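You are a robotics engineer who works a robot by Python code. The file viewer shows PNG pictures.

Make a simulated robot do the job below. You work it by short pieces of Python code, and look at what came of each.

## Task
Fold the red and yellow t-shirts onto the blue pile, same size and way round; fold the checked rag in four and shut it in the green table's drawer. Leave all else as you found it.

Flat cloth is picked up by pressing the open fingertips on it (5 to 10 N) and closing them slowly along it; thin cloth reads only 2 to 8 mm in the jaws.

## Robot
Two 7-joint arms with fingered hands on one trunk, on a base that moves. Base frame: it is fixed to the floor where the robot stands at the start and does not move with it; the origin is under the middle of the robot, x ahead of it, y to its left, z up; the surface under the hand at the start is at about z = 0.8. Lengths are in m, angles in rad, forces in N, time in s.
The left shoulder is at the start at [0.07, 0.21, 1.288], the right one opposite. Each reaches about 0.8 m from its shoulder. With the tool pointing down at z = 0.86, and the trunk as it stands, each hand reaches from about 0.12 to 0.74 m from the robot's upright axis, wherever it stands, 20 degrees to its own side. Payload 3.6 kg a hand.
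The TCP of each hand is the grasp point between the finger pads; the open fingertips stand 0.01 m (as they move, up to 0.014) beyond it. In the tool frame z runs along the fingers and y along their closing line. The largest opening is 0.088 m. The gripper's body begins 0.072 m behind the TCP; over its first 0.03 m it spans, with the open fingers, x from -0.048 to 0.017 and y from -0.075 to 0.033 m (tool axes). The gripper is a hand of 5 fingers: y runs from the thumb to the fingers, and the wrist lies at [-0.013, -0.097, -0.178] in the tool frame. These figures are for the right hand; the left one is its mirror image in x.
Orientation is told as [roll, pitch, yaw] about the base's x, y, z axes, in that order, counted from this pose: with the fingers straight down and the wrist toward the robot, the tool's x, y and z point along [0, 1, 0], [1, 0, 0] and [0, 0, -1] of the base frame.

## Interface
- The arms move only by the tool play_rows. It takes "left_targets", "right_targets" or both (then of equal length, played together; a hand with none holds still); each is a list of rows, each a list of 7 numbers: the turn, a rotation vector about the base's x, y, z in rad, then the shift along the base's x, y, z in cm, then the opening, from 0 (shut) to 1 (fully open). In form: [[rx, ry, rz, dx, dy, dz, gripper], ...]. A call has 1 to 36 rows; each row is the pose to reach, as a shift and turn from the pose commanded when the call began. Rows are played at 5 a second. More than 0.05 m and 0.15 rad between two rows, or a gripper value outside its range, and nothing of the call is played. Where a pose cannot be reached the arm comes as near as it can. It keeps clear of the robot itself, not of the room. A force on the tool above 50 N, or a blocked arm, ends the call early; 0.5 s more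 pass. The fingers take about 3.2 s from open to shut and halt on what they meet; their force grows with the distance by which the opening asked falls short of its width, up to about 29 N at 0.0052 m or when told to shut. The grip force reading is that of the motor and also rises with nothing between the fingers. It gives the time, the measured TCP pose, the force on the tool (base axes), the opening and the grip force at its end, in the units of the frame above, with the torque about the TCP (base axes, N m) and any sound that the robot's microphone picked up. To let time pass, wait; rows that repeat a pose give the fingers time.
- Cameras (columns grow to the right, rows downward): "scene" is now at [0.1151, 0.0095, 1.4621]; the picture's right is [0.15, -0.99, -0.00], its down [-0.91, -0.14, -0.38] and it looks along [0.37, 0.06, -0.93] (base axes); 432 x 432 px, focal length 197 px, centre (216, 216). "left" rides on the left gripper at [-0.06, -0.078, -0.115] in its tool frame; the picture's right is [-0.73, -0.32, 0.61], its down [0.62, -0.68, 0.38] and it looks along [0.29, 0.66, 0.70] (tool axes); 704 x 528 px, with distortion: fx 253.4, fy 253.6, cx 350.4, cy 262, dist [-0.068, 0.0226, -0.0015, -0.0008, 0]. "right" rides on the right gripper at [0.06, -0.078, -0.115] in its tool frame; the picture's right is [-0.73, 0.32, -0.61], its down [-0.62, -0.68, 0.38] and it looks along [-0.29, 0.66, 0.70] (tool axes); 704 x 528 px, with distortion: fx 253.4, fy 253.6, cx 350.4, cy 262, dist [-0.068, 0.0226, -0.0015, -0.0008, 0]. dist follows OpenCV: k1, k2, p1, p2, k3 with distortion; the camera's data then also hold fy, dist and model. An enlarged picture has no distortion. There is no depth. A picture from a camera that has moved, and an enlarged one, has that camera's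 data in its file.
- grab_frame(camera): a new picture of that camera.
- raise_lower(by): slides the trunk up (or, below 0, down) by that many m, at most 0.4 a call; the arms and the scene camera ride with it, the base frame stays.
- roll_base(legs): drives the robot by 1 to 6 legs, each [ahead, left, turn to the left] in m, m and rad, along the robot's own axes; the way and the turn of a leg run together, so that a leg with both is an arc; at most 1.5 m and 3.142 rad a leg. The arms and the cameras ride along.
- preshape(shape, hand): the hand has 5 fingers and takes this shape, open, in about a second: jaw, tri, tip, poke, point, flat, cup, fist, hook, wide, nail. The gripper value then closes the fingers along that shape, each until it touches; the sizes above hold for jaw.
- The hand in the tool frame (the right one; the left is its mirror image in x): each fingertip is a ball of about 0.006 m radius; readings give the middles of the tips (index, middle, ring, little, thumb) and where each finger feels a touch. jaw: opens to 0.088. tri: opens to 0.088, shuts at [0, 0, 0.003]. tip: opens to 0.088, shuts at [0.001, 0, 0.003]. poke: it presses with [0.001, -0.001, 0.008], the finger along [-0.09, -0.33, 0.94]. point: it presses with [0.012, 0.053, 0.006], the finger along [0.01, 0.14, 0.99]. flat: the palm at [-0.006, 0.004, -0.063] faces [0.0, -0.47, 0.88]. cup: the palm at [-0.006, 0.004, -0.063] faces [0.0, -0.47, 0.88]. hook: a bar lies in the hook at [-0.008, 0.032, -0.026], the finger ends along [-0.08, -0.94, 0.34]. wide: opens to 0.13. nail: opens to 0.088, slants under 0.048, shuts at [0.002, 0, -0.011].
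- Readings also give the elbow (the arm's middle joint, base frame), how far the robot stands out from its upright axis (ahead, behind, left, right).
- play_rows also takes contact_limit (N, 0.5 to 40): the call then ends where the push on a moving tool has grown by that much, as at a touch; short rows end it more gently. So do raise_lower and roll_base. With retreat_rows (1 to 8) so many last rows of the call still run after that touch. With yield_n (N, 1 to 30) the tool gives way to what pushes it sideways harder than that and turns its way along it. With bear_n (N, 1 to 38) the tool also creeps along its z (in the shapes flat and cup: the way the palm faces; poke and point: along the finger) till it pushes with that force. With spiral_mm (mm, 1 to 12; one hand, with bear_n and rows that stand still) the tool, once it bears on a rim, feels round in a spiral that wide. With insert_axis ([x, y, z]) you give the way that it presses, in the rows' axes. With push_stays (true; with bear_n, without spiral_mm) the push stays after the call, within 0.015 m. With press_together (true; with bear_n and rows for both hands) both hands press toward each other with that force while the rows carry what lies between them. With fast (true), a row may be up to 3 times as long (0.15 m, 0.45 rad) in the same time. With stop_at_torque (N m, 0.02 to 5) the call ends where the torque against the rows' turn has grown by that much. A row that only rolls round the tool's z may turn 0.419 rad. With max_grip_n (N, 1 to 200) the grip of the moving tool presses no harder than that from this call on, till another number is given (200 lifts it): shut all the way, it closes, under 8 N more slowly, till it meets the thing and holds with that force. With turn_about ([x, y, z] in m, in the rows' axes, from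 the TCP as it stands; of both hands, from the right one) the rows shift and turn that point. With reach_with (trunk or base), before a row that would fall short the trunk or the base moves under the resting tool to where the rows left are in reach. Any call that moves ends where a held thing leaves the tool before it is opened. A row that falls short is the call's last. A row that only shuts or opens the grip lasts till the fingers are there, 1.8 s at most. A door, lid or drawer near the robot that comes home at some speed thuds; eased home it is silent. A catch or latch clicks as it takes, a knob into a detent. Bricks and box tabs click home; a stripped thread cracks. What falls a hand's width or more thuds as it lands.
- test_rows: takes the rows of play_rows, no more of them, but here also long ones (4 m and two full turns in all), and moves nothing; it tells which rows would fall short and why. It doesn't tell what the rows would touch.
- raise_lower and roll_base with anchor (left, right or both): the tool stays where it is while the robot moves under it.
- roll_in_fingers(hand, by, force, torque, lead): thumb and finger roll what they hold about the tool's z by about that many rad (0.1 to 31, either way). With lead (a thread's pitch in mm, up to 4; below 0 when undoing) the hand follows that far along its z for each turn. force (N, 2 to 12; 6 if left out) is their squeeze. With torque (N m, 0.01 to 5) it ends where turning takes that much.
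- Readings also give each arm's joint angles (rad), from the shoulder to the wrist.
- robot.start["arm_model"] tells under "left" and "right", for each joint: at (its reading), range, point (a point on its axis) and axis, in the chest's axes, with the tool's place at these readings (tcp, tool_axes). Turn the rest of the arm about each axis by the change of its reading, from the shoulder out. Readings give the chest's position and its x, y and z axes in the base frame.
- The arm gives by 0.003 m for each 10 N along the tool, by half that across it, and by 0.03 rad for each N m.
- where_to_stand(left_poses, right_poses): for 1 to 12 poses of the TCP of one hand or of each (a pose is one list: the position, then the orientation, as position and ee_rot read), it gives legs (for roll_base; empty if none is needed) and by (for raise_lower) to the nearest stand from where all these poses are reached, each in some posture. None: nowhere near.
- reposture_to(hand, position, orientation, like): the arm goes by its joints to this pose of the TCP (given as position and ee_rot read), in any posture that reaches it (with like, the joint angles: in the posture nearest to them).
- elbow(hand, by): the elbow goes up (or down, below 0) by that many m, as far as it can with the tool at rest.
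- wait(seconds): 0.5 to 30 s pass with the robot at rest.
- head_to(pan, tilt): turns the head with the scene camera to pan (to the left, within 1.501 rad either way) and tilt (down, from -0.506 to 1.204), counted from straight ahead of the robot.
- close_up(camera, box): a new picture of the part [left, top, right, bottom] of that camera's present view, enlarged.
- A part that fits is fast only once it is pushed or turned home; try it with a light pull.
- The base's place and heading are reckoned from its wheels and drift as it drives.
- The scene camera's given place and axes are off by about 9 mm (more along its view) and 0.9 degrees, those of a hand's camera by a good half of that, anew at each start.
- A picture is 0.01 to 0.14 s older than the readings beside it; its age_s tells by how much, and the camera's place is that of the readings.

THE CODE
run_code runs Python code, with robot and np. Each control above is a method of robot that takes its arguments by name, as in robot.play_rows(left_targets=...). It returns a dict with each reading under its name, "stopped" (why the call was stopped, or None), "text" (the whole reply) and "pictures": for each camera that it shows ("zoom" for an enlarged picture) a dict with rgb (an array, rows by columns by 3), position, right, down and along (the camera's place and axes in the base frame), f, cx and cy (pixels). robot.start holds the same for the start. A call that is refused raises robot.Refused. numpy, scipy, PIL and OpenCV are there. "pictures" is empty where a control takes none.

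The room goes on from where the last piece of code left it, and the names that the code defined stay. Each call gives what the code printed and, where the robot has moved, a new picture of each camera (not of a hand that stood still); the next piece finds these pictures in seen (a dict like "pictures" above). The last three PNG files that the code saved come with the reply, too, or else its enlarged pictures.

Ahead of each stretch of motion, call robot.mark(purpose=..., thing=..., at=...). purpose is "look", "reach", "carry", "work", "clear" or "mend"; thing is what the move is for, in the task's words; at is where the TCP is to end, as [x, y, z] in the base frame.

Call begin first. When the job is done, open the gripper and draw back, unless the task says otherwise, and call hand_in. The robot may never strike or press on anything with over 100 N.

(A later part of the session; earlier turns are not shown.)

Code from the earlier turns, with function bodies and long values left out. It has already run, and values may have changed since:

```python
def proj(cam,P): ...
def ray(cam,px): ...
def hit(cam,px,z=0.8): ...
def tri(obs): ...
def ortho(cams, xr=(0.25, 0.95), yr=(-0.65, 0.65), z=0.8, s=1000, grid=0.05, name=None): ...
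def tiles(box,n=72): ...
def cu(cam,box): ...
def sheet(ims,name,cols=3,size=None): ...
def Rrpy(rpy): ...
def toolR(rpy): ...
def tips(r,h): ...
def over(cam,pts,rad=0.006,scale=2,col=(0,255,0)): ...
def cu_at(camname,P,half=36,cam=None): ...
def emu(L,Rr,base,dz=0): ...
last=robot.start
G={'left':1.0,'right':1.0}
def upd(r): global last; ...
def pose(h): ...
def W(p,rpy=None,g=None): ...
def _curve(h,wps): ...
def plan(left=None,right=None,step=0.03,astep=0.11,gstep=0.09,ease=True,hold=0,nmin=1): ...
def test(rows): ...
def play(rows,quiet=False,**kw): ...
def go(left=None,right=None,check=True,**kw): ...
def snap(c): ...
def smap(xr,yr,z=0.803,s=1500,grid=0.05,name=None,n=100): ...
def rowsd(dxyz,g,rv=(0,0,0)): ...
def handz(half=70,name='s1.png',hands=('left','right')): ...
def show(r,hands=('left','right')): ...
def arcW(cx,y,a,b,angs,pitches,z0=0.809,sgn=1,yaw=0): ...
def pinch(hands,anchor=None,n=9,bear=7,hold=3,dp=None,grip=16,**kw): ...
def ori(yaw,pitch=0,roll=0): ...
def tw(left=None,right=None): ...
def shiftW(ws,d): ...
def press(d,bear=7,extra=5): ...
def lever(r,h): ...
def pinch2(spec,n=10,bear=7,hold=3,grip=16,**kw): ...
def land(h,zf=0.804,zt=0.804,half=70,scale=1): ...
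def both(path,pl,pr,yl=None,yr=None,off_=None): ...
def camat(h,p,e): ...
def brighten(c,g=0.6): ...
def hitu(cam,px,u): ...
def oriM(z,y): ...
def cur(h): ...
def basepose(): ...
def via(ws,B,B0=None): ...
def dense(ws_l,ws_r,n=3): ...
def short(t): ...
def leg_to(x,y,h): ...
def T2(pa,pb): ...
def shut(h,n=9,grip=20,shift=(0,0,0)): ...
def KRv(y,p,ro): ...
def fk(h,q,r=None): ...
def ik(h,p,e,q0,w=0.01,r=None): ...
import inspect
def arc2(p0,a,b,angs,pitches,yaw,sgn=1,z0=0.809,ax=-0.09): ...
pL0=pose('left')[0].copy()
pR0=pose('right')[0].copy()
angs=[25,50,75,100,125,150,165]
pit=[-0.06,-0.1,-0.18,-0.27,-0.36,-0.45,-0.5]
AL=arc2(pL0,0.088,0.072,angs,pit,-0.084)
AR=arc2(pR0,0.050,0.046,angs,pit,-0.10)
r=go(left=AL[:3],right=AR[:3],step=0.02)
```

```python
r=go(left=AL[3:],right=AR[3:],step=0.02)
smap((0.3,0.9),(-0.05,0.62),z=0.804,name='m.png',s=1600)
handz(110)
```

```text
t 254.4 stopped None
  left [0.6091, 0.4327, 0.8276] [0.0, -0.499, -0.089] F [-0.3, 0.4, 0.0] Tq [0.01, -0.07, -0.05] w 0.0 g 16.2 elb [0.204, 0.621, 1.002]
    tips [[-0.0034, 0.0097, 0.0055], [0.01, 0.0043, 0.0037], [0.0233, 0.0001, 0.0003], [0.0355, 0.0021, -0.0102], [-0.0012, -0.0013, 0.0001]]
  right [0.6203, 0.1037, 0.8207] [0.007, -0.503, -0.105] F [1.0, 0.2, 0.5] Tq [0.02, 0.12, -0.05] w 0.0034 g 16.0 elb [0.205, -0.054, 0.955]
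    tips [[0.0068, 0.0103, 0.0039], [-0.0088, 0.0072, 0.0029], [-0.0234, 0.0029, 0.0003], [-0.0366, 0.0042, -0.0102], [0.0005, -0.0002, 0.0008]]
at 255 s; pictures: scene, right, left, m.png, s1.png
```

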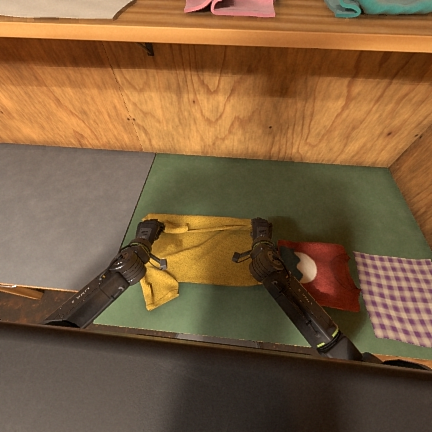

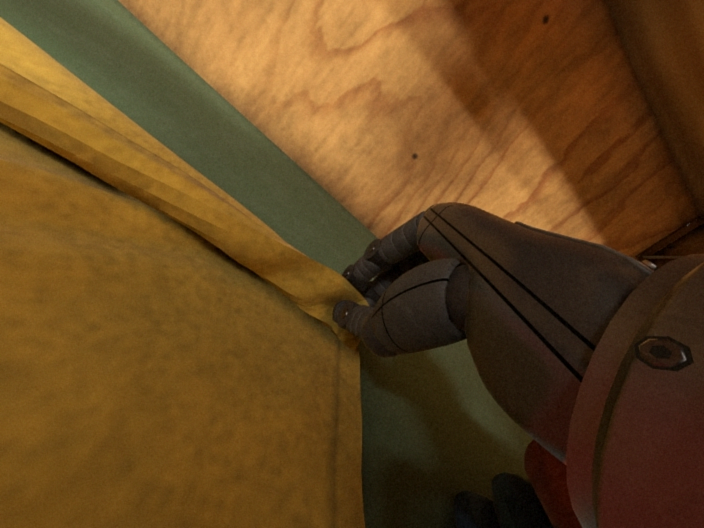

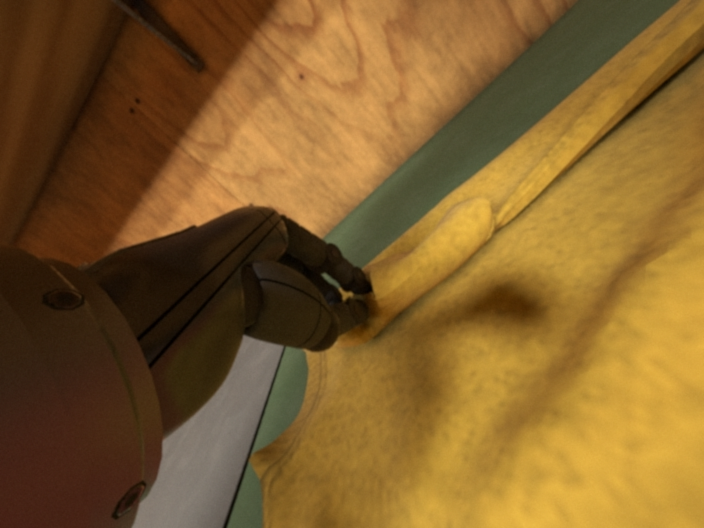

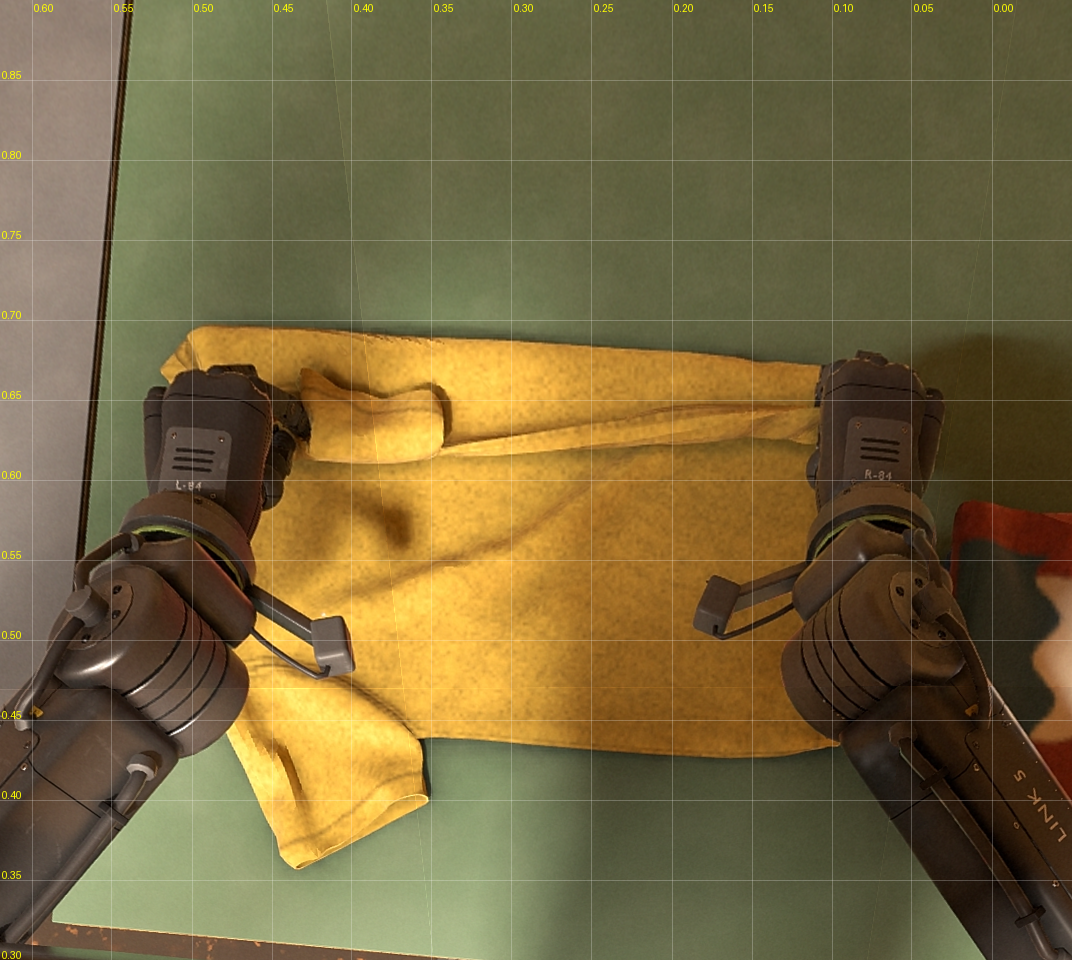

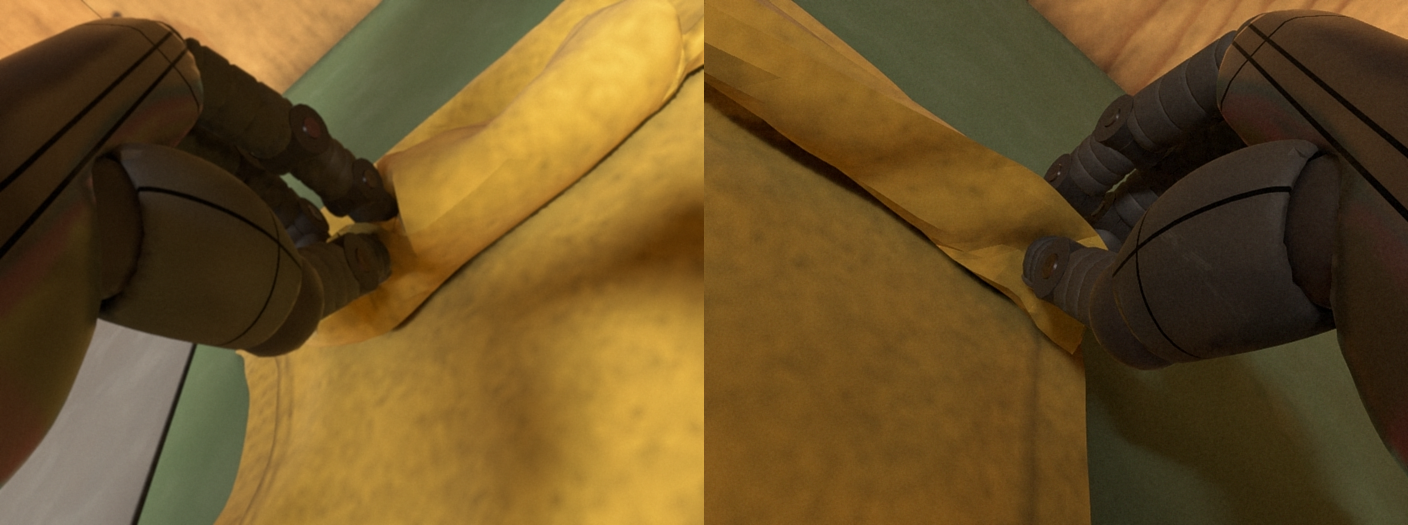

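```python
pl=pose('left')[0]; pr=pose('right')[0]
d=np.array([np.cos(-0.09),np.sin(-0.09),0]); Z=np.array([0,0,1.])
L1=[W(pl-0.006*d-0.002*Z,ori(-0.084,-0.5),0.12),W(pl-0.02*d+0.0*Z,ori(-0.084,-0.42),0.26),W(pl-0.045*d+0.008*Z,ori(-0.084,-0.3),0.34),W(pl-0.08*d+0.035*Z,ori(-0.08,-0.2),0.34)]
R1=[W(pr-0.006*d+0.001*Z,ori(-0.1,-0.5),0.12),W(pr-0.02*d+0.003*Z,ori(-0.1,-0.42),0.26),W(pr-0.045*d+0.012*Z,ori(-0.1,-0.3),0.34),W(pr-0.075*d+0.038*Z,ori(-0.1,-0.2),0.35)]
L2=[W([0.44,0.432,0.872],ori(-0.03,-0.1),0.33),W([0.385,0.426,0.855],ori(0.0,-0.06),0.33),W([0.372,0.425,0.832],ori(0.0,-0.055),0.33)]
R2=[W([0.485,0.118,0.866],ori(-0.08,-0.12),0.36),W([0.448,0.122,0.852],ori(-0.06,-0.09),0.37),W([0.441,0.123,0.832],ori(-0.06,-0.085),0.37)]
print(tw(L1+L2,R1+R2))
rows=plan(L1+L2,R1+R2,step=0.025,gstep=0.06); print(len(rows['left_targets']))
```

```text
left hand would fall short: row 5, 6 (row 5: joint 4 at its end (1 is at the shoulder); short by 0.023 m and 0.035 rad; another posture of the arm reaches the last pose; with reach_with the robot looks for a place from which the rows are in reach)
16
at 255 s; pictures: scene
```

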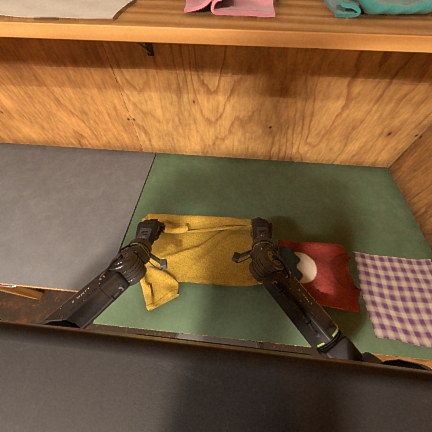

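```python
print(basepose())
nearL=[W([0.389,0.424,0.811],ori(0,-0.06)),W([0.40,0.423,0.85],ori(0,0.0)),W([0.44,0.419,0.885],ori(-0.02,0.06)),W([0.495,0.414,0.908],ori(-0.04,0.12)),W([0.555,0.409,0.912],ori(-0.06,0.18)),W([0.61,0.404,0.895],ori(-0.08,0.24)),W([0.645,0.401,0.865],ori(-0.08,0.28)),W([0.66,0.40,0.835],ori(-0.08,0.3))]
nearR=[W([0.458,0.122,0.811],ori(-0.06,-0.1)),W([0.46,0.122,0.825],ori(-0.06,-0.05)),W([0.47,0.121,0.838],ori(-0.06,0.0)),W([0.487,0.12,0.847],ori(-0.06,0.08)),W([0.505,0.118,0.848],ori(-0.06,0.16)),W([0.523,0.116,0.843],ori(-0.06,0.22)),W([0.538,0.115,0.833],ori(-0.06,0.28)),W([0.546,0.114,0.822],ori(-0.06,0.3))]
L2b=[W([0.45,0.432,0.852],ori(-0.03,-0.1),0.33),W([0.39,0.426,0.842],ori(0.0,-0.06),0.33),W([0.372,0.425,0.832],ori(0.0,-0.055),0.33)]
print('A',tw(L1+L2b+nearL,R1+R2+nearR))
b=basepose()
for dz in (0.03,0.05):
    B=(b[0],b[1],b[2],b[3]+dz)
    print(dz,tw(via(L2+nearL,B),via(R2+nearR,B)))
```

```text
[ 0.1515  0.244  -0.095   1.2523]
A left hand would fall short: row 9, 10, 11, 12 (row 9: joint 4 at its end (1 is at the shoulder); short by 0.01 m and 0.017 rad; another posture of the arm reaches the last pose; with reach_with the robot looks for a place from which the rows are in reach)
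right hand would fall short: row 12, 13, 14, 15 (row 12: the arm would meet the robot's body; short by 0.011 m and 0.052 rad; another posture of the arm reaches the last pose; with reach_with the robot looks for a place from which the rows are in reach)
0.03 right hand would fall short: row 9, 10, 11 (row 9: the arm would meet the robot's body; short by 0.011 m and 0.035 rad; another posture of the arm reaches the last pose; with reach_with the robot looks for a place from which the rows are in reach)
0.05 every row is in reach
at 255 s; pictures: scene
```

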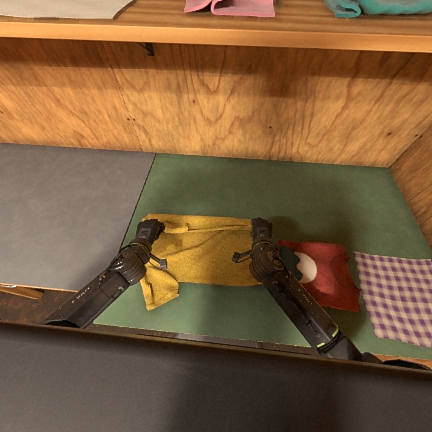

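```python
robot.mark(purpose='clear',thing='yellow t-shirt',at=L1[2][0].round(3).tolist())
r=go(left=L1[:3],right=R1[:3],step=0.015,gstep=0.05)
robot.mark(purpose='reach',thing='yellow t-shirt',at=[0.372,0.425,0.832])
r=robot.raise_lower(by=0.055); upd(r)
print(pose('left'),pose('right'),basepose())
smap((0.3,0.9),(-0.05,0.62),z=0.804,name='m.png',s=1600)
```

```text
t 257.4 stopped None
  left [0.5647, 0.4373, 0.8351] [-0.002, -0.3, -0.079] F [-0.5, 0.4, 0.2] Tq [-0.01, -0.05, -0.04] w 0.0292 g 0.0 elb [0.21, 0.657, 1.031]
    tips [[-0.0046, 0.0211, 0.0027], [0.0094, 0.02, 0.0032], [0.023, 0.021, -0.0004], [0.0368, 0.0231, -0.01], [-0.0001, -0.0215, 0.0022]]
  right [0.5757, 0.1076, 0.8324] [-0.005, -0.298, -0.096] F [0.8, 0.1, -0.1] Tq [0.05, 0.07, -0.05] w 0.0282 g 0.0 elb [0.197, -0.068, 0.959]
    tips [[0.0044, 0.0209, 0.0024], [-0.0094, 0.0213, 0.0042], [-0.0228, 0.0224, 0.001], [-0.036, 0.0222, -0.0088], [-0.0002, -0.0202, 0.0024]]
(array([0.5645, 0.437 , 0.8899]), array([-0.002, -0.298, -0.079])) (array([0.5755, 0.1078, 0.8871]), array([-0.005, -0.297, -0.096])) [ 0.1515  0.244  -0.095   1.3069]
at 259 s; pictures: scene, right, left, m.png
```

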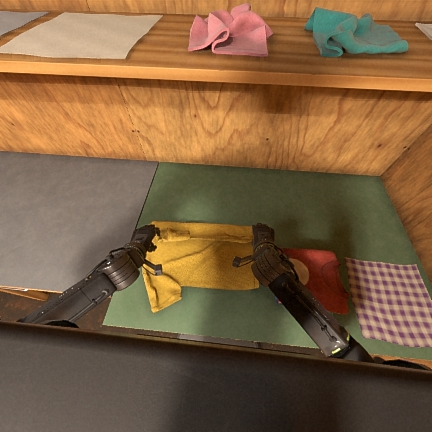

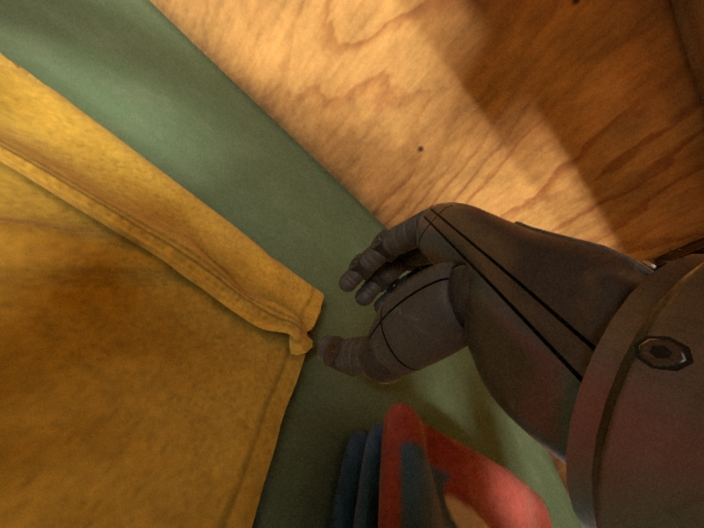

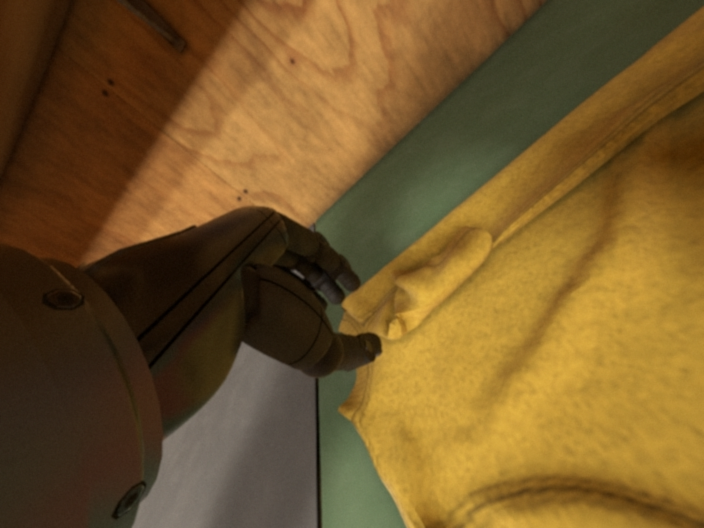

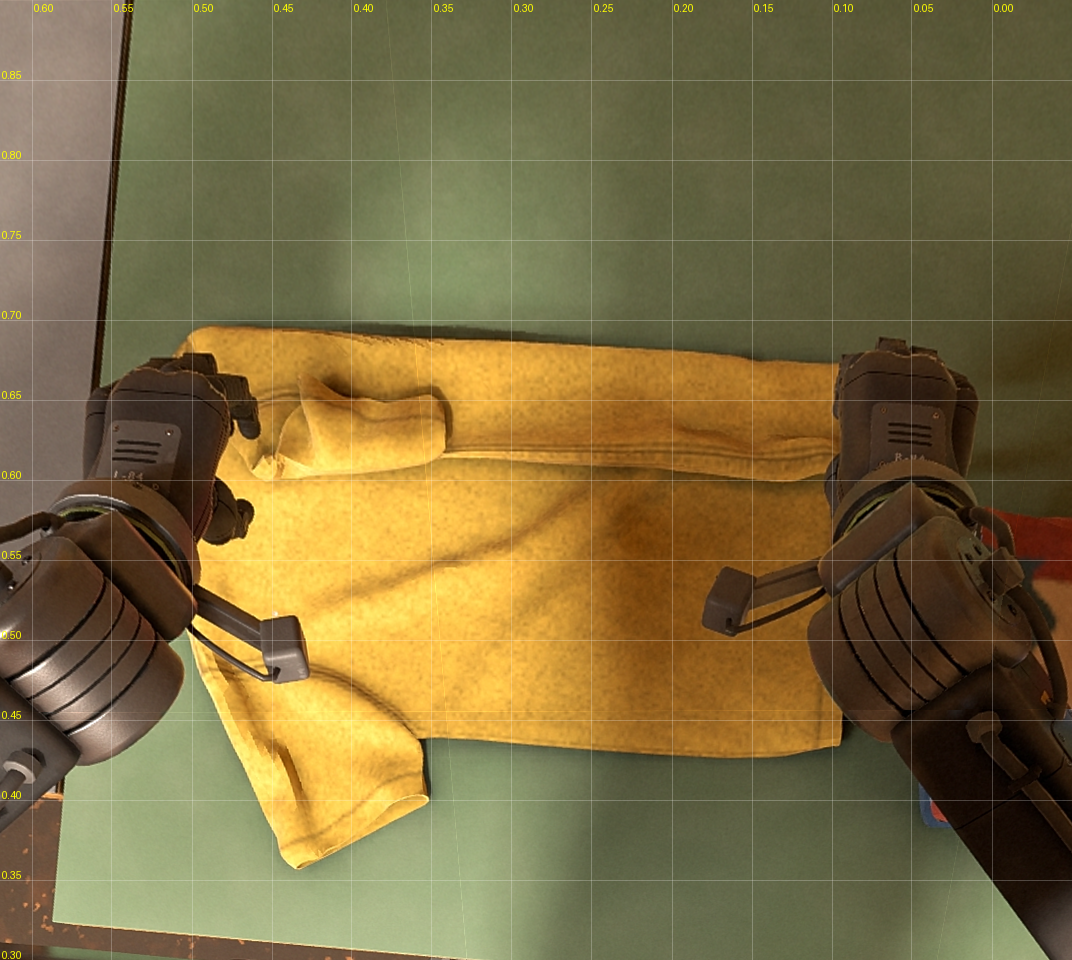

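```python
c1=cu_at('left',[0.63,0.40,0.815],75); c2=cu_at('scene',[0.63,0.40,0.815],30); c3=cu_at('right',[0.63,0.40,0.815],50); c4=cu_at('right',[0.62,0.11,0.81],60)
sheet([c1,c2,c3,c4],'s1.png',cols=2)
```

```text
at 259 s; pictures: s1.png
```

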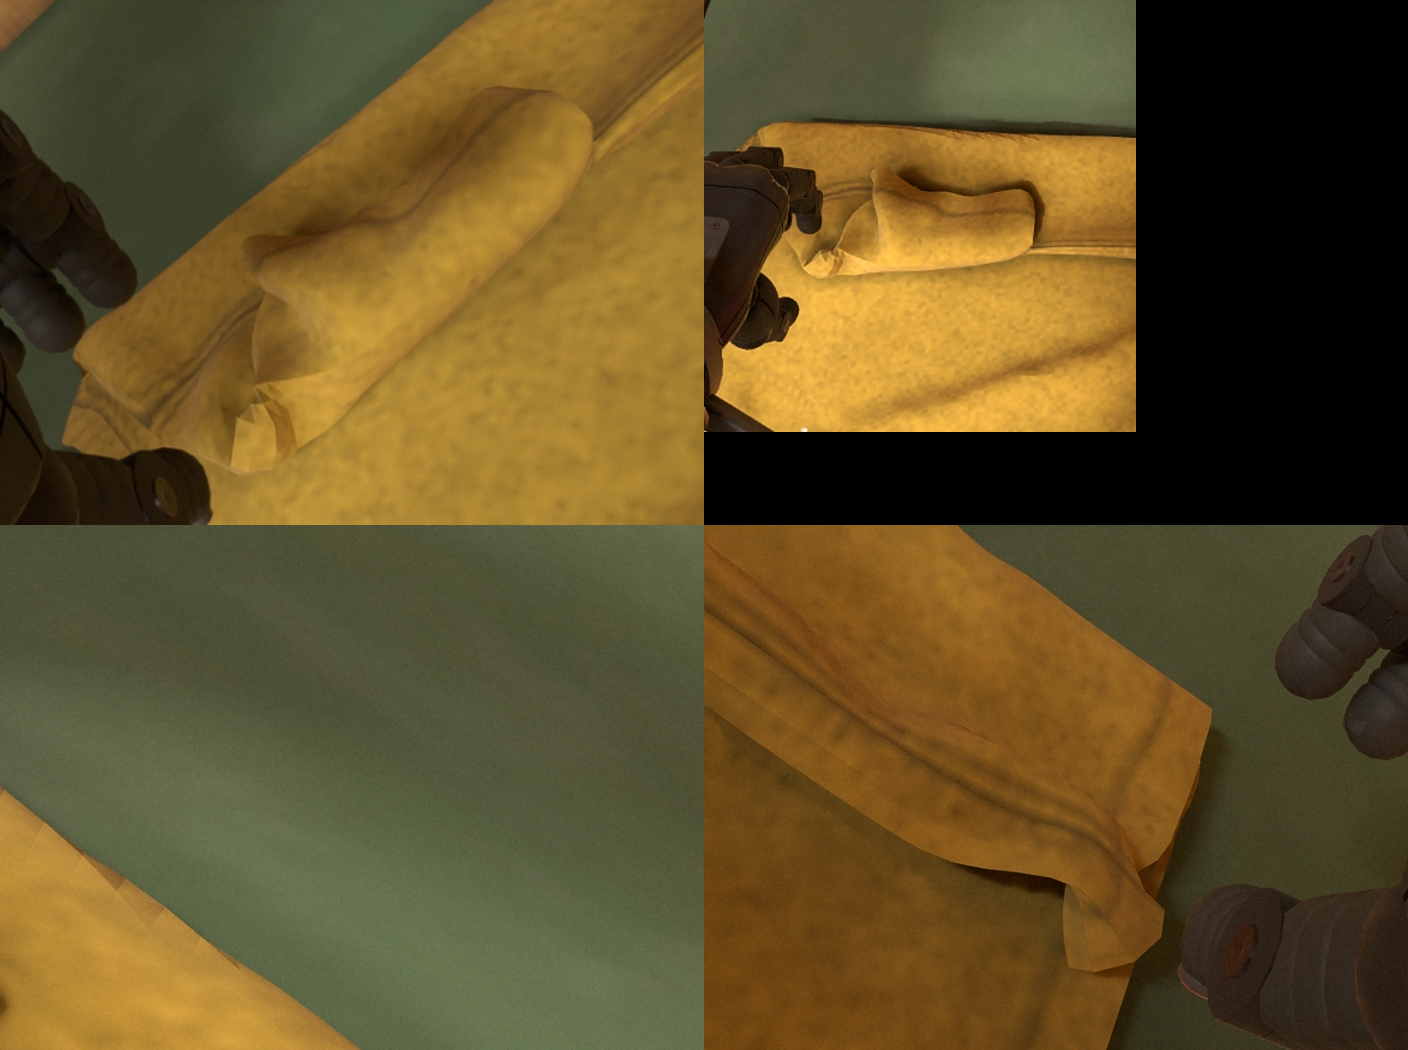

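```python
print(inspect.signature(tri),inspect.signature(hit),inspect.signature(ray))
print(c1['rgb'].shape,c2['rgb'].shape)
for a,b in [((247,241),(874-704,170)),((258,387),(838-704,250)),((594,160),(1033-704,247)),((505,88),(1025-704,190)),((240,473),(826-704,277)),((265,292),(876-704,205))]:
    try: print(tri([c1,c2],[a,b]))
    except Exception as e:
        print(tri((c1,a),(c2,b)))
```

```text
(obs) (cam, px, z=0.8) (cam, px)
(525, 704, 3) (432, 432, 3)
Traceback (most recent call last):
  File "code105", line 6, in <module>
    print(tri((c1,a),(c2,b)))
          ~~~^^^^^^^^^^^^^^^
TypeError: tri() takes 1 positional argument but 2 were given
at 259 s; pictures: none, as the robot has not moved
```

```python
for a,b in [((247,241),(874-704,170)),((258,387),(838-704,250)),((594,160),(1033-704,247)),((505,88),(1025-704,190)),((240,473),(826-704,277)),((265,292),(876-704,205))]:
    print(tri([(c1,a),(c2,b)]))
```

```text
(array([0.65013197, 0.42168899, 0.82820867]), [0.004500715541528822, 0.004500715541528753])
(array([0.60600558, 0.43784195, 0.82360029]), [0.002026242719734266, 0.002026242719734355])
(array([0.6164484 , 0.33985552, 0.80284428]), [0.0023791221530836, 0.0023791221530834804])
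(array([0.64126716, 0.34258356, 0.81896546]), [0.004249835471764232, 0.004249835471764227])
(array([0.59290847, 0.44865269, 0.81798241]), [0.003060444098023403, 0.003060444098023283])
(array([0.63287029, 0.42280915, 0.82272556]), [0.001099776042464765, 0.00109977604246483])
at 259 s; pictures: none, as the robot has not moved
```

```python
L2=[W([0.46,0.432,0.885],ori(-0.03,-0.13),0.33),W([0.388,0.426,0.86],ori(0.0,-0.06),0.33),W([0.372,0.425,0.832],ori(0.0,-0.055),0.33)]
R2=[W([0.50,0.116,0.878],ori(-0.08,-0.16),0.36),W([0.45,0.122,0.856],ori(-0.06,-0.09),0.37),W([0.441,0.123,0.832],ori(-0.06,-0.085),0.37)]
r=go(left=L2,right=R2,step=0.028)
sheet([land('left',0.805,0.801),land('right',0.805,0.801)],'s1.png',cols=2)
print(tips(last,'left').round(3),tips(last,'right').round(3))
```

```text
t 262.1 stopped None
  left [0.372, 0.425, 0.8327] [-0.002, -0.059, -0.007] F [0.6, 0.1, 0.2] Tq [0.0, 0.1, -0.01] w 0.0292 g 0.1 elb [0.103, 0.651, 1.123]
    tips [[-0.0046, 0.0211, 0.0027], [0.0094, 0.02, 0.0032], [0.023, 0.021, -0.0004], [0.0368, 0.0231, -0.01], [-0.0001, -0.0215, 0.0022]]
  right [0.4414, 0.123, 0.8327] [0.002, -0.087, -0.063] F [0.4, 0.1, -0.4] Tq [-0.01, 0.01, -0.02] w 0.0309 g 0.0 elb [0.118, -0.084, 1.031]
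    tips [[0.0038, 0.0221, 0.0033], [-0.0088, 0.0216, 0.0041], [-0.0224, 0.0228, 0.0013], [-0.0349, 0.0239, -0.01], [0.0001, -0.0224, 0.0034]]
[[0.393 0.42  0.831]
 [0.392 0.434 0.831]
 [0.393 0.448 0.834]
 [0.395 0.462 0.844]
 [0.351 0.425 0.829]] [[0.464 0.125 0.831]
 [0.463 0.113 0.83 ]
 [0.463 0.099 0.833]
 [0.462 0.087 0.845]
 [0.419 0.124 0.827]]
at 262 s; pictures: scene, right, left, s1.png
```

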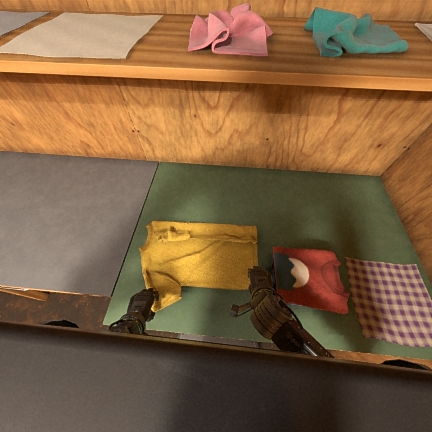

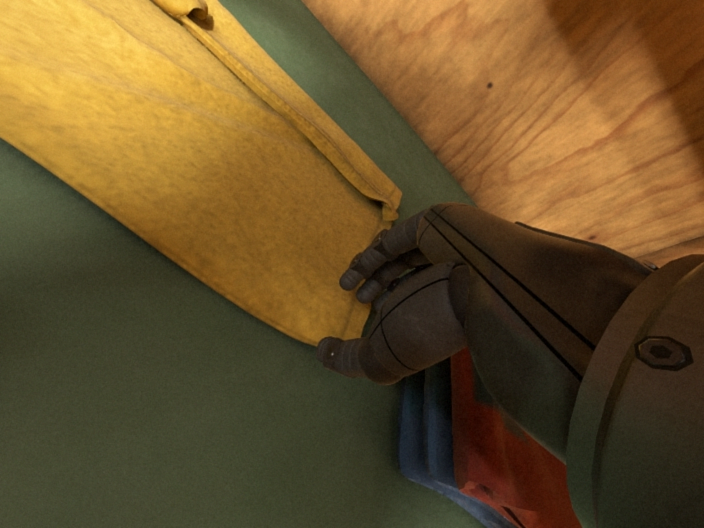

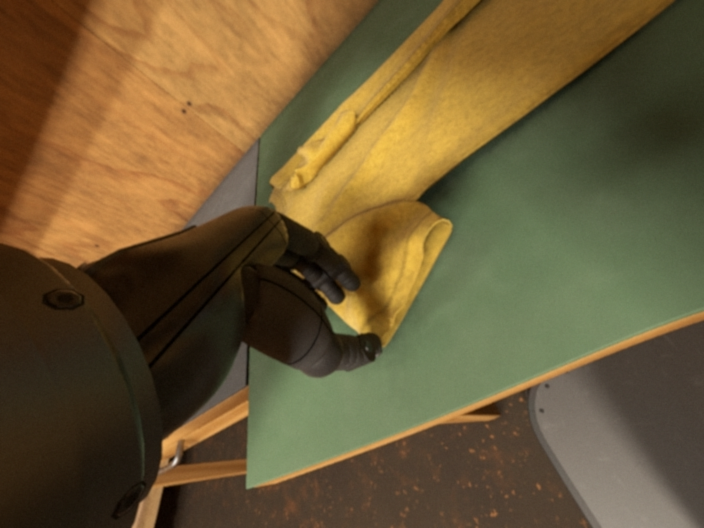

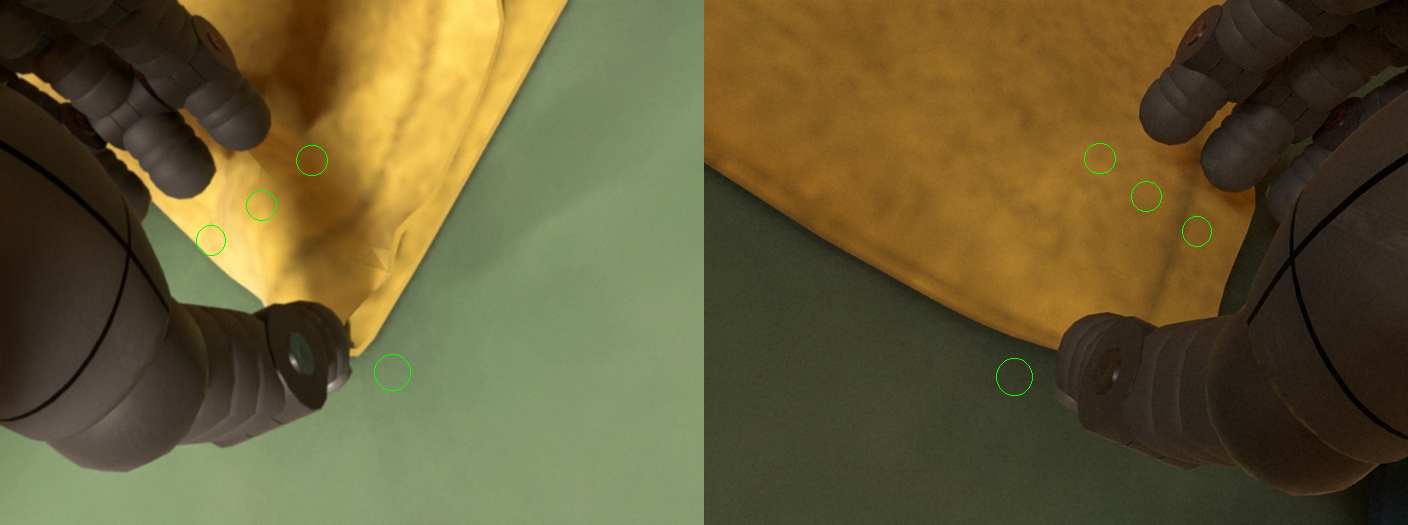

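```python
robot.mark(purpose='reach',thing='yellow t-shirt',at=[0.388,0.425,0.811])
r=press({'left':[-0.001,0.001,-0.017],'right':[-0.002,0.0,-0.018]})
print(lever(r,'left'),lever(r,'right'))
print(tips(last,'left').round(4),tips(last,'right').round(4))
handz(70)
```

```text
t 264.6 stopped None
  left [0.3715, 0.426, 0.8114] [-0.002, -0.058, -0.007] F [0.51, 0.56, 8.78] Tq [0.07, 0.19, -0.02] w 0.0292 g 0.1 elb [0.102, 0.643, 1.116]
    tips [[-0.0046, 0.0211, 0.0027], [0.0097, 0.0208, 0.0041], [0.023, 0.021, -0.0004], [0.0368, 0.0231, -0.01], [-0.0001, -0.0215, 0.0022]]
  right [0.4403, 0.1229, 0.8119] [0.002, -0.084, -0.063] F [0.42, -1.26, 10.01] Tq [0.03, 0.22, 0.04] w 0.0316 g 0.0 elb [0.117, -0.079, 1.03]
    tips [[0.0038, 0.0221, 0.0033], [-0.0088, 0.0216, 0.0041], [-0.0224, 0.0228, 0.0013], [-0.0349, 0.0239, -0.01], [-0.0014, -0.0214, 0.0035]]
  | left_touch: [-, -, -, -, [-0.0031, -0.0239, 0.0099]]
  | right_touch: [-, -, -, -, [0.0021, -0.0253, 0.0104]]
(0.1905328538107946, 0.021700780616263623) (0.22152887948250405, 0.022130757191059346)
[[0.3927 0.4212 0.8099]
 [0.3926 0.4355 0.8085]
 [0.3926 0.4489 0.813 ]
 [0.3942 0.4627 0.8226]
 [0.3502 0.426  0.808 ]] [[0.4628 0.1253 0.8105]
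 [0.4616 0.1127 0.8096]
 [0.4617 0.0991 0.8125]
 [0.461  0.0866 0.8238]
 [0.4192 0.1228 0.8066]]
at 265 s; pictures: scene, right, left, s1.png
```

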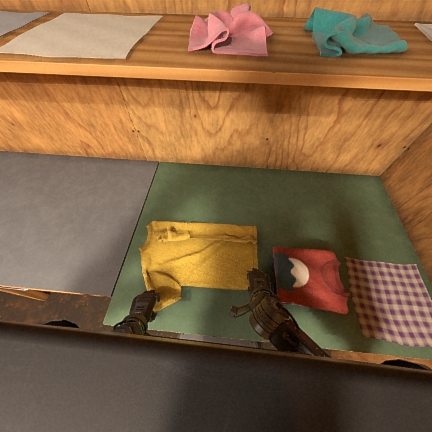

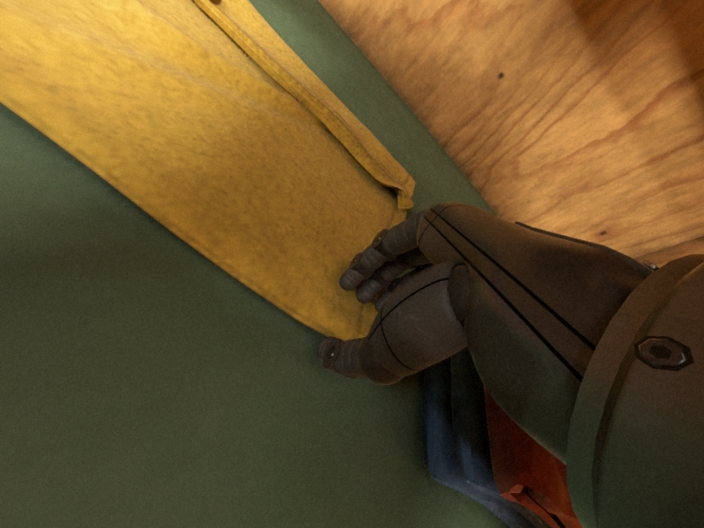

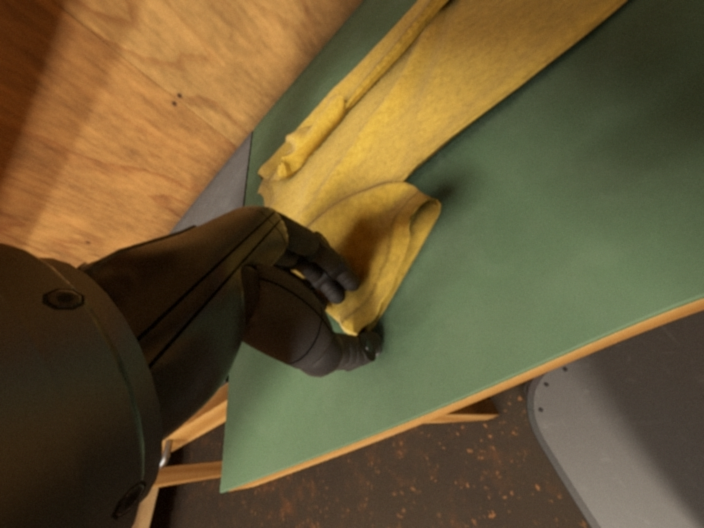

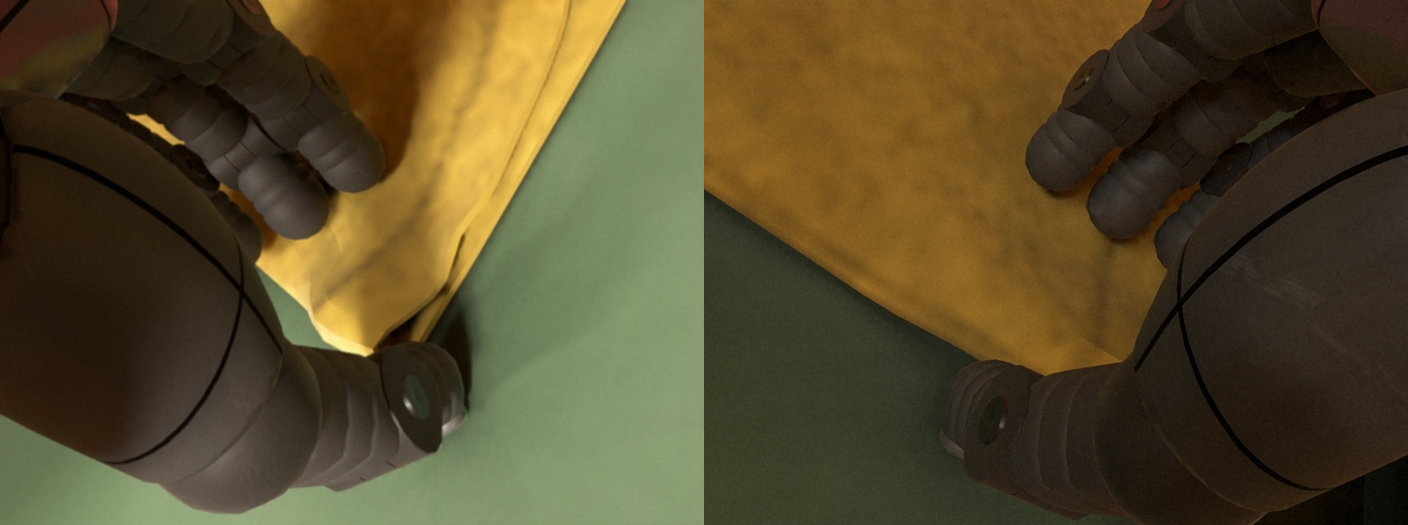

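```python
r=pinch2({'left':(0.8,0.005,-0.05),'right':(0.8,0.015,-0.06)},n=10)
handz(70)
```

```text
t 267.4 stopped None
  left [0.3808, 0.4259, 0.8096] [0.0, -0.11, -0.003] F [-1.95, 1.15, 7.45] Tq [-0.1, -0.05, -0.06] w 0.0058 g 16.2 elb [0.098, 0.636, 1.111]
    tips [[-0.0061, 0.009, 0.0027], [0.0104, 0.0058, 0.0016], [0.0227, 0.0029, 0.0008], [0.0359, 0.0058, -0.0097], [-0.0013, 0.0002, -0.0015]]
  right [0.4515, 0.1226, 0.8092] [0.005, -0.152, -0.061] F [-1.21, 0.21, 6.7] Tq [-0.06, -0.02, -0.04] w 0.0075 g 16.6 elb [0.117, -0.076, 1.029]
    tips [[0.0051, 0.0089, 0.0029], [-0.0102, 0.0087, 0.0013], [-0.0223, 0.0044, 0.0015], [-0.0361, 0.0052, -0.0102], [0.0011, -0.002, 0.0004]]
at 268 s; pictures: scene, right, left, s1.png
```

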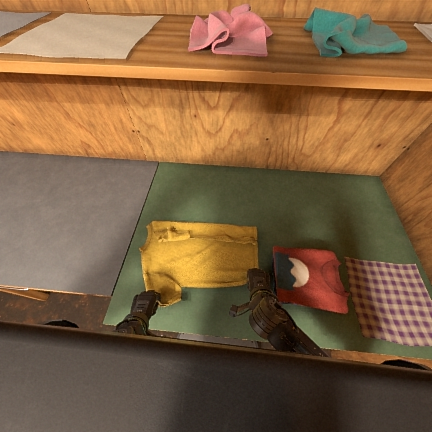

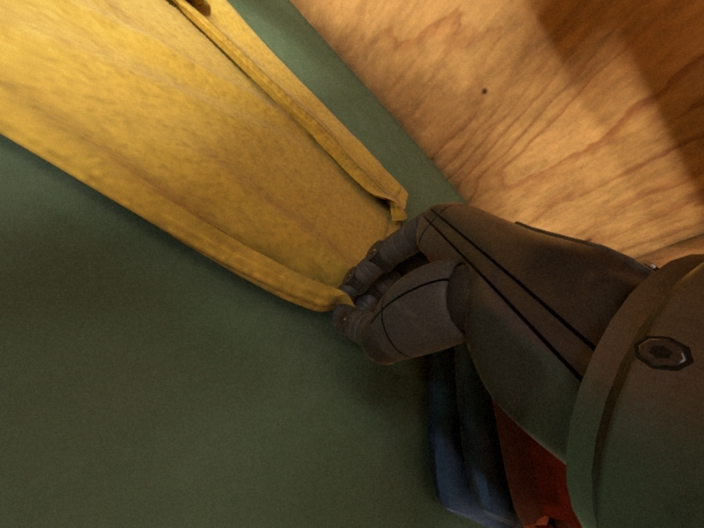

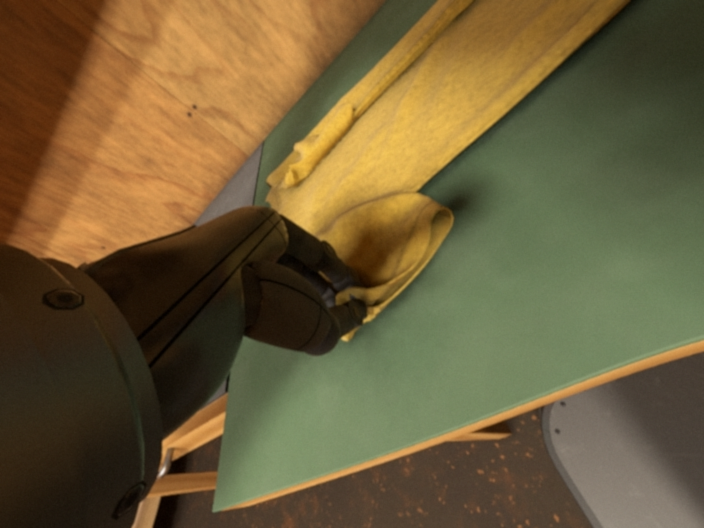

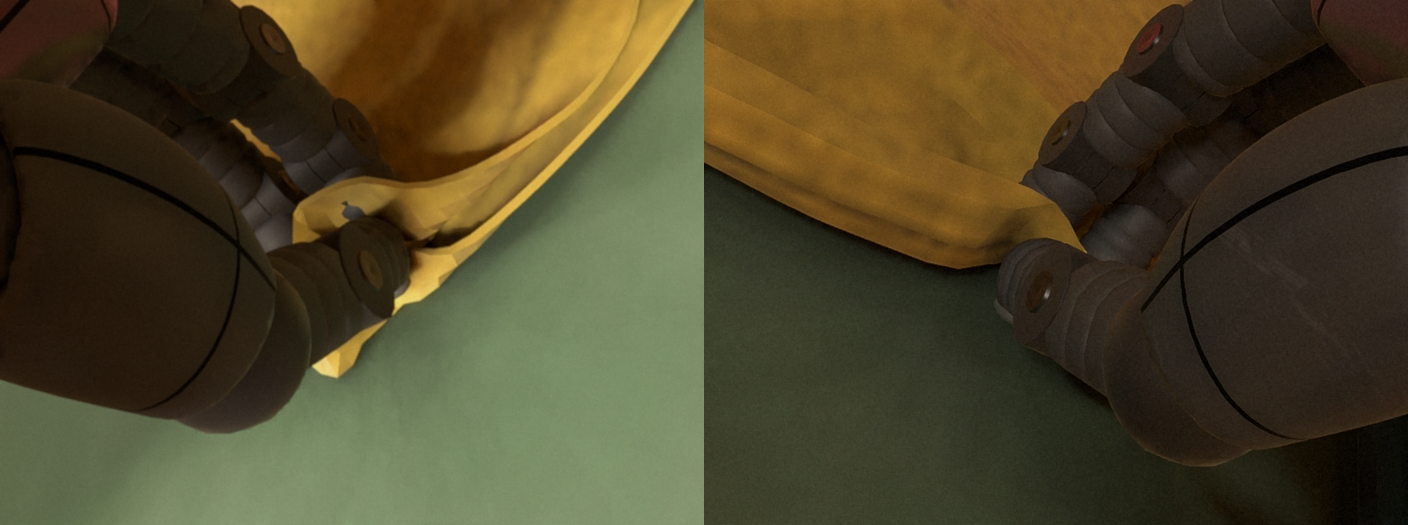

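```python
pL0=pose('left')[0].copy(); pR0=pose('right')[0].copy()
angs=[25,50,75,100,125,150,166]
pitL=[-0.06,0.02,0.1,0.17,0.23,0.28,0.3]; pitR=[-0.11,-0.04,0.05,0.14,0.22,0.28,0.3]
AL=arc2(pL0,0.143,0.108,angs,pitL,-0.03,sgn=-1,ax=-0.065,z0=0.812); AR=arc2(pR0,0.051,0.046,angs,pitR,-0.062,sgn=-1,ax=-0.065,z0=0.811)
for a,b in zip(AL,AR): print(a[0].round(3),a[1].round(2),b[0].round(3))
print(tw(AL,AR))
robot.mark(purpose='work',thing='yellow t-shirt',at=AL[-1][0].round(3).tolist())
r=go(left=AL[:3],right=AR[:3],step=0.022)
handz(100)
```

```text
[0.394 0.425 0.858] [-0.   -0.06 -0.03] [0.456 0.122 0.83 ]
[0.432 0.423 0.895] [ 0.    0.02 -0.03] [0.47  0.121 0.846]
[0.487 0.419 0.916] [-0.    0.1  -0.03] [0.489 0.12  0.855]
[0.548 0.415 0.918] [ 0.    0.17 -0.03] [0.511 0.119 0.856]
[0.605 0.411 0.9  ] [-0.    0.23 -0.03] [0.532 0.117 0.849]
[0.647 0.409 0.866] [-0.    0.28 -0.03] [0.546 0.116 0.834]
[0.662 0.408 0.838] [ 0.    0.3  -0.03] [0.552 0.116 0.822]
every row is in reach
t 273.4 stopped None
  left [0.4877, 0.4195, 0.9141] [-0.004, 0.099, -0.03] F [1.1, -0.6, -0.2] Tq [0.09, 0.14, 0.01] w 0.0048 g 16.1 elb [0.219, 0.657, 1.084]
    tips [[-0.0056, 0.0093, 0.0031], [0.0093, 0.0058, 0.0022], [0.0227, 0.0029, 0.0008], [0.0364, 0.0051, -0.01], [-0.0007, 0.0012, -0.0006]]
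  right [0.4902, 0.12, 0.852] [-0.003, 0.056, -0.063] F [0.0, 0.7, -0.4] Tq [-0.07, -0.02, -0.07] w 0.0068 g 16.7 elb [0.175, -0.07, 1.016]
    tips [[0.004, 0.0093, 0.0027], [-0.0088, 0.0087, 0.0026], [-0.0229, 0.0041, 0.0005], [-0.0359, 0.0053, -0.0102], [0.0011, -0.002, 0.0004]]
at 274 s; pictures: scene, right, left, s1.png
```

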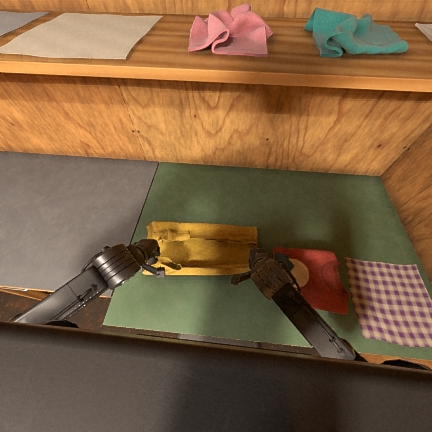

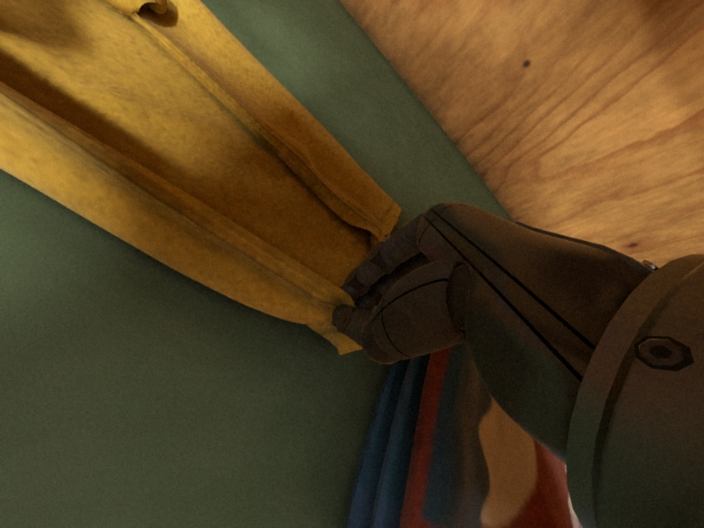

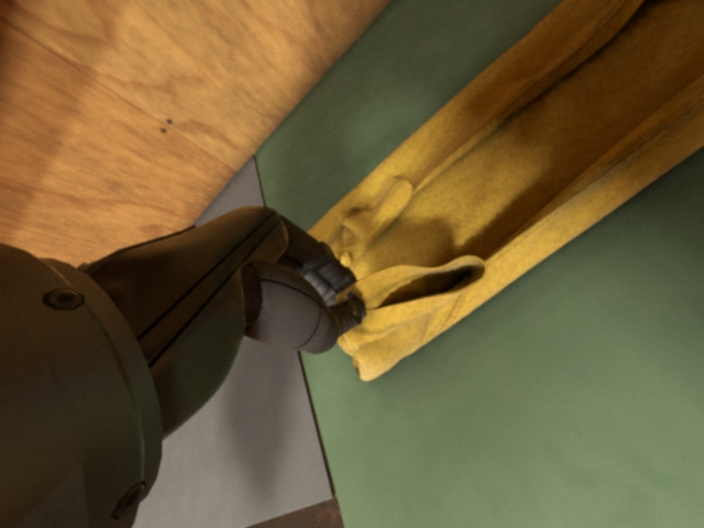

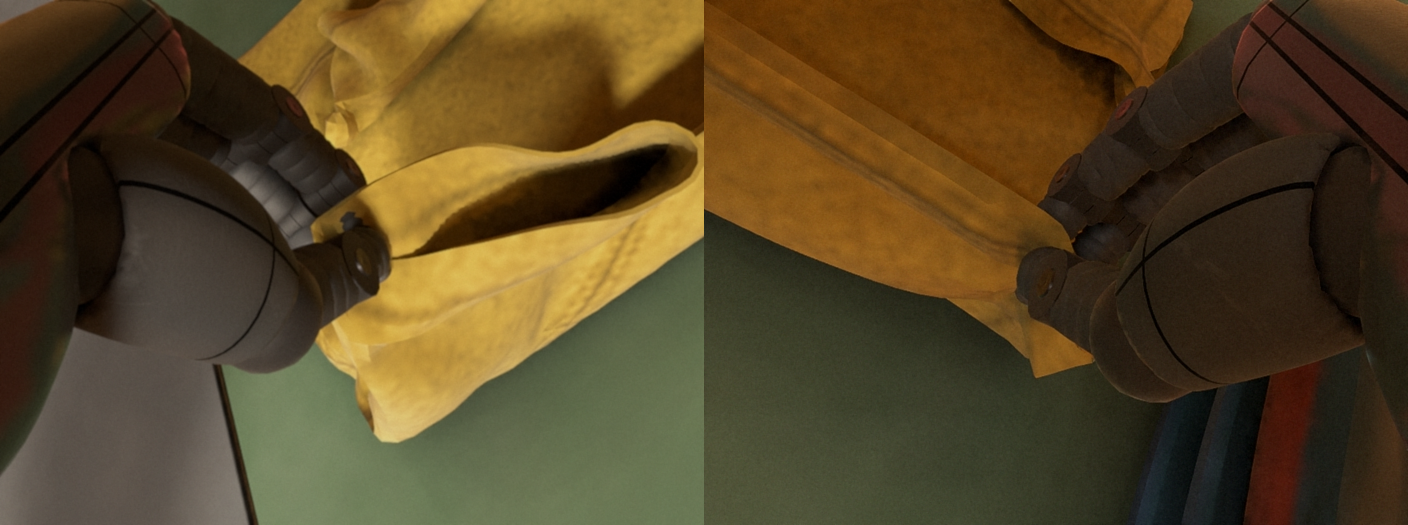

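```python
AL[-1]=W([0.661,0.408,0.846],ori(-0.03,0.3)); AL[-2]=W([0.645,0.409,0.872],ori(-0.03,0.28))
r=go(left=AL[3:],right=AR[3:],step=0.022)
smap((0.4,0.8),(-0.0,0.60),z=0.806,name='m.png',s=2000)
handz(110)
```

```text
t 277.2 stopped None
  left [0.661, 0.4074, 0.8463] [0.003, 0.3, -0.033] F [1.2, -0.5, 0.1] Tq [0.05, 0.21, 0.01] w 0.0048 g 15.7 elb [0.402, 0.609, 1.1]
    tips [[-0.0056, 0.0093, 0.0031], [0.0093, 0.0058, 0.0022], [0.0227, 0.0029, 0.0008], [0.0364, 0.0051, -0.01], [-0.0022, 0.0013, -0.0007]]
  right [0.5518, 0.1161, 0.8221] [0.002, 0.298, -0.058] F [-0.2, 0.5, -0.2] Tq [-0.08, -0.03, -0.05] w 0.0068 g 16.2 elb [0.221, 0.053, 1.0]
    tips [[0.004, 0.0093, 0.0027], [-0.0088, 0.0087, 0.0026], [-0.0229, 0.0041, 0.0005], [-0.0359, 0.0053, -0.0102], [0.0011, -0.002, 0.0004]]
at 277 s; pictures: scene, right, left, m.png, s1.png
```

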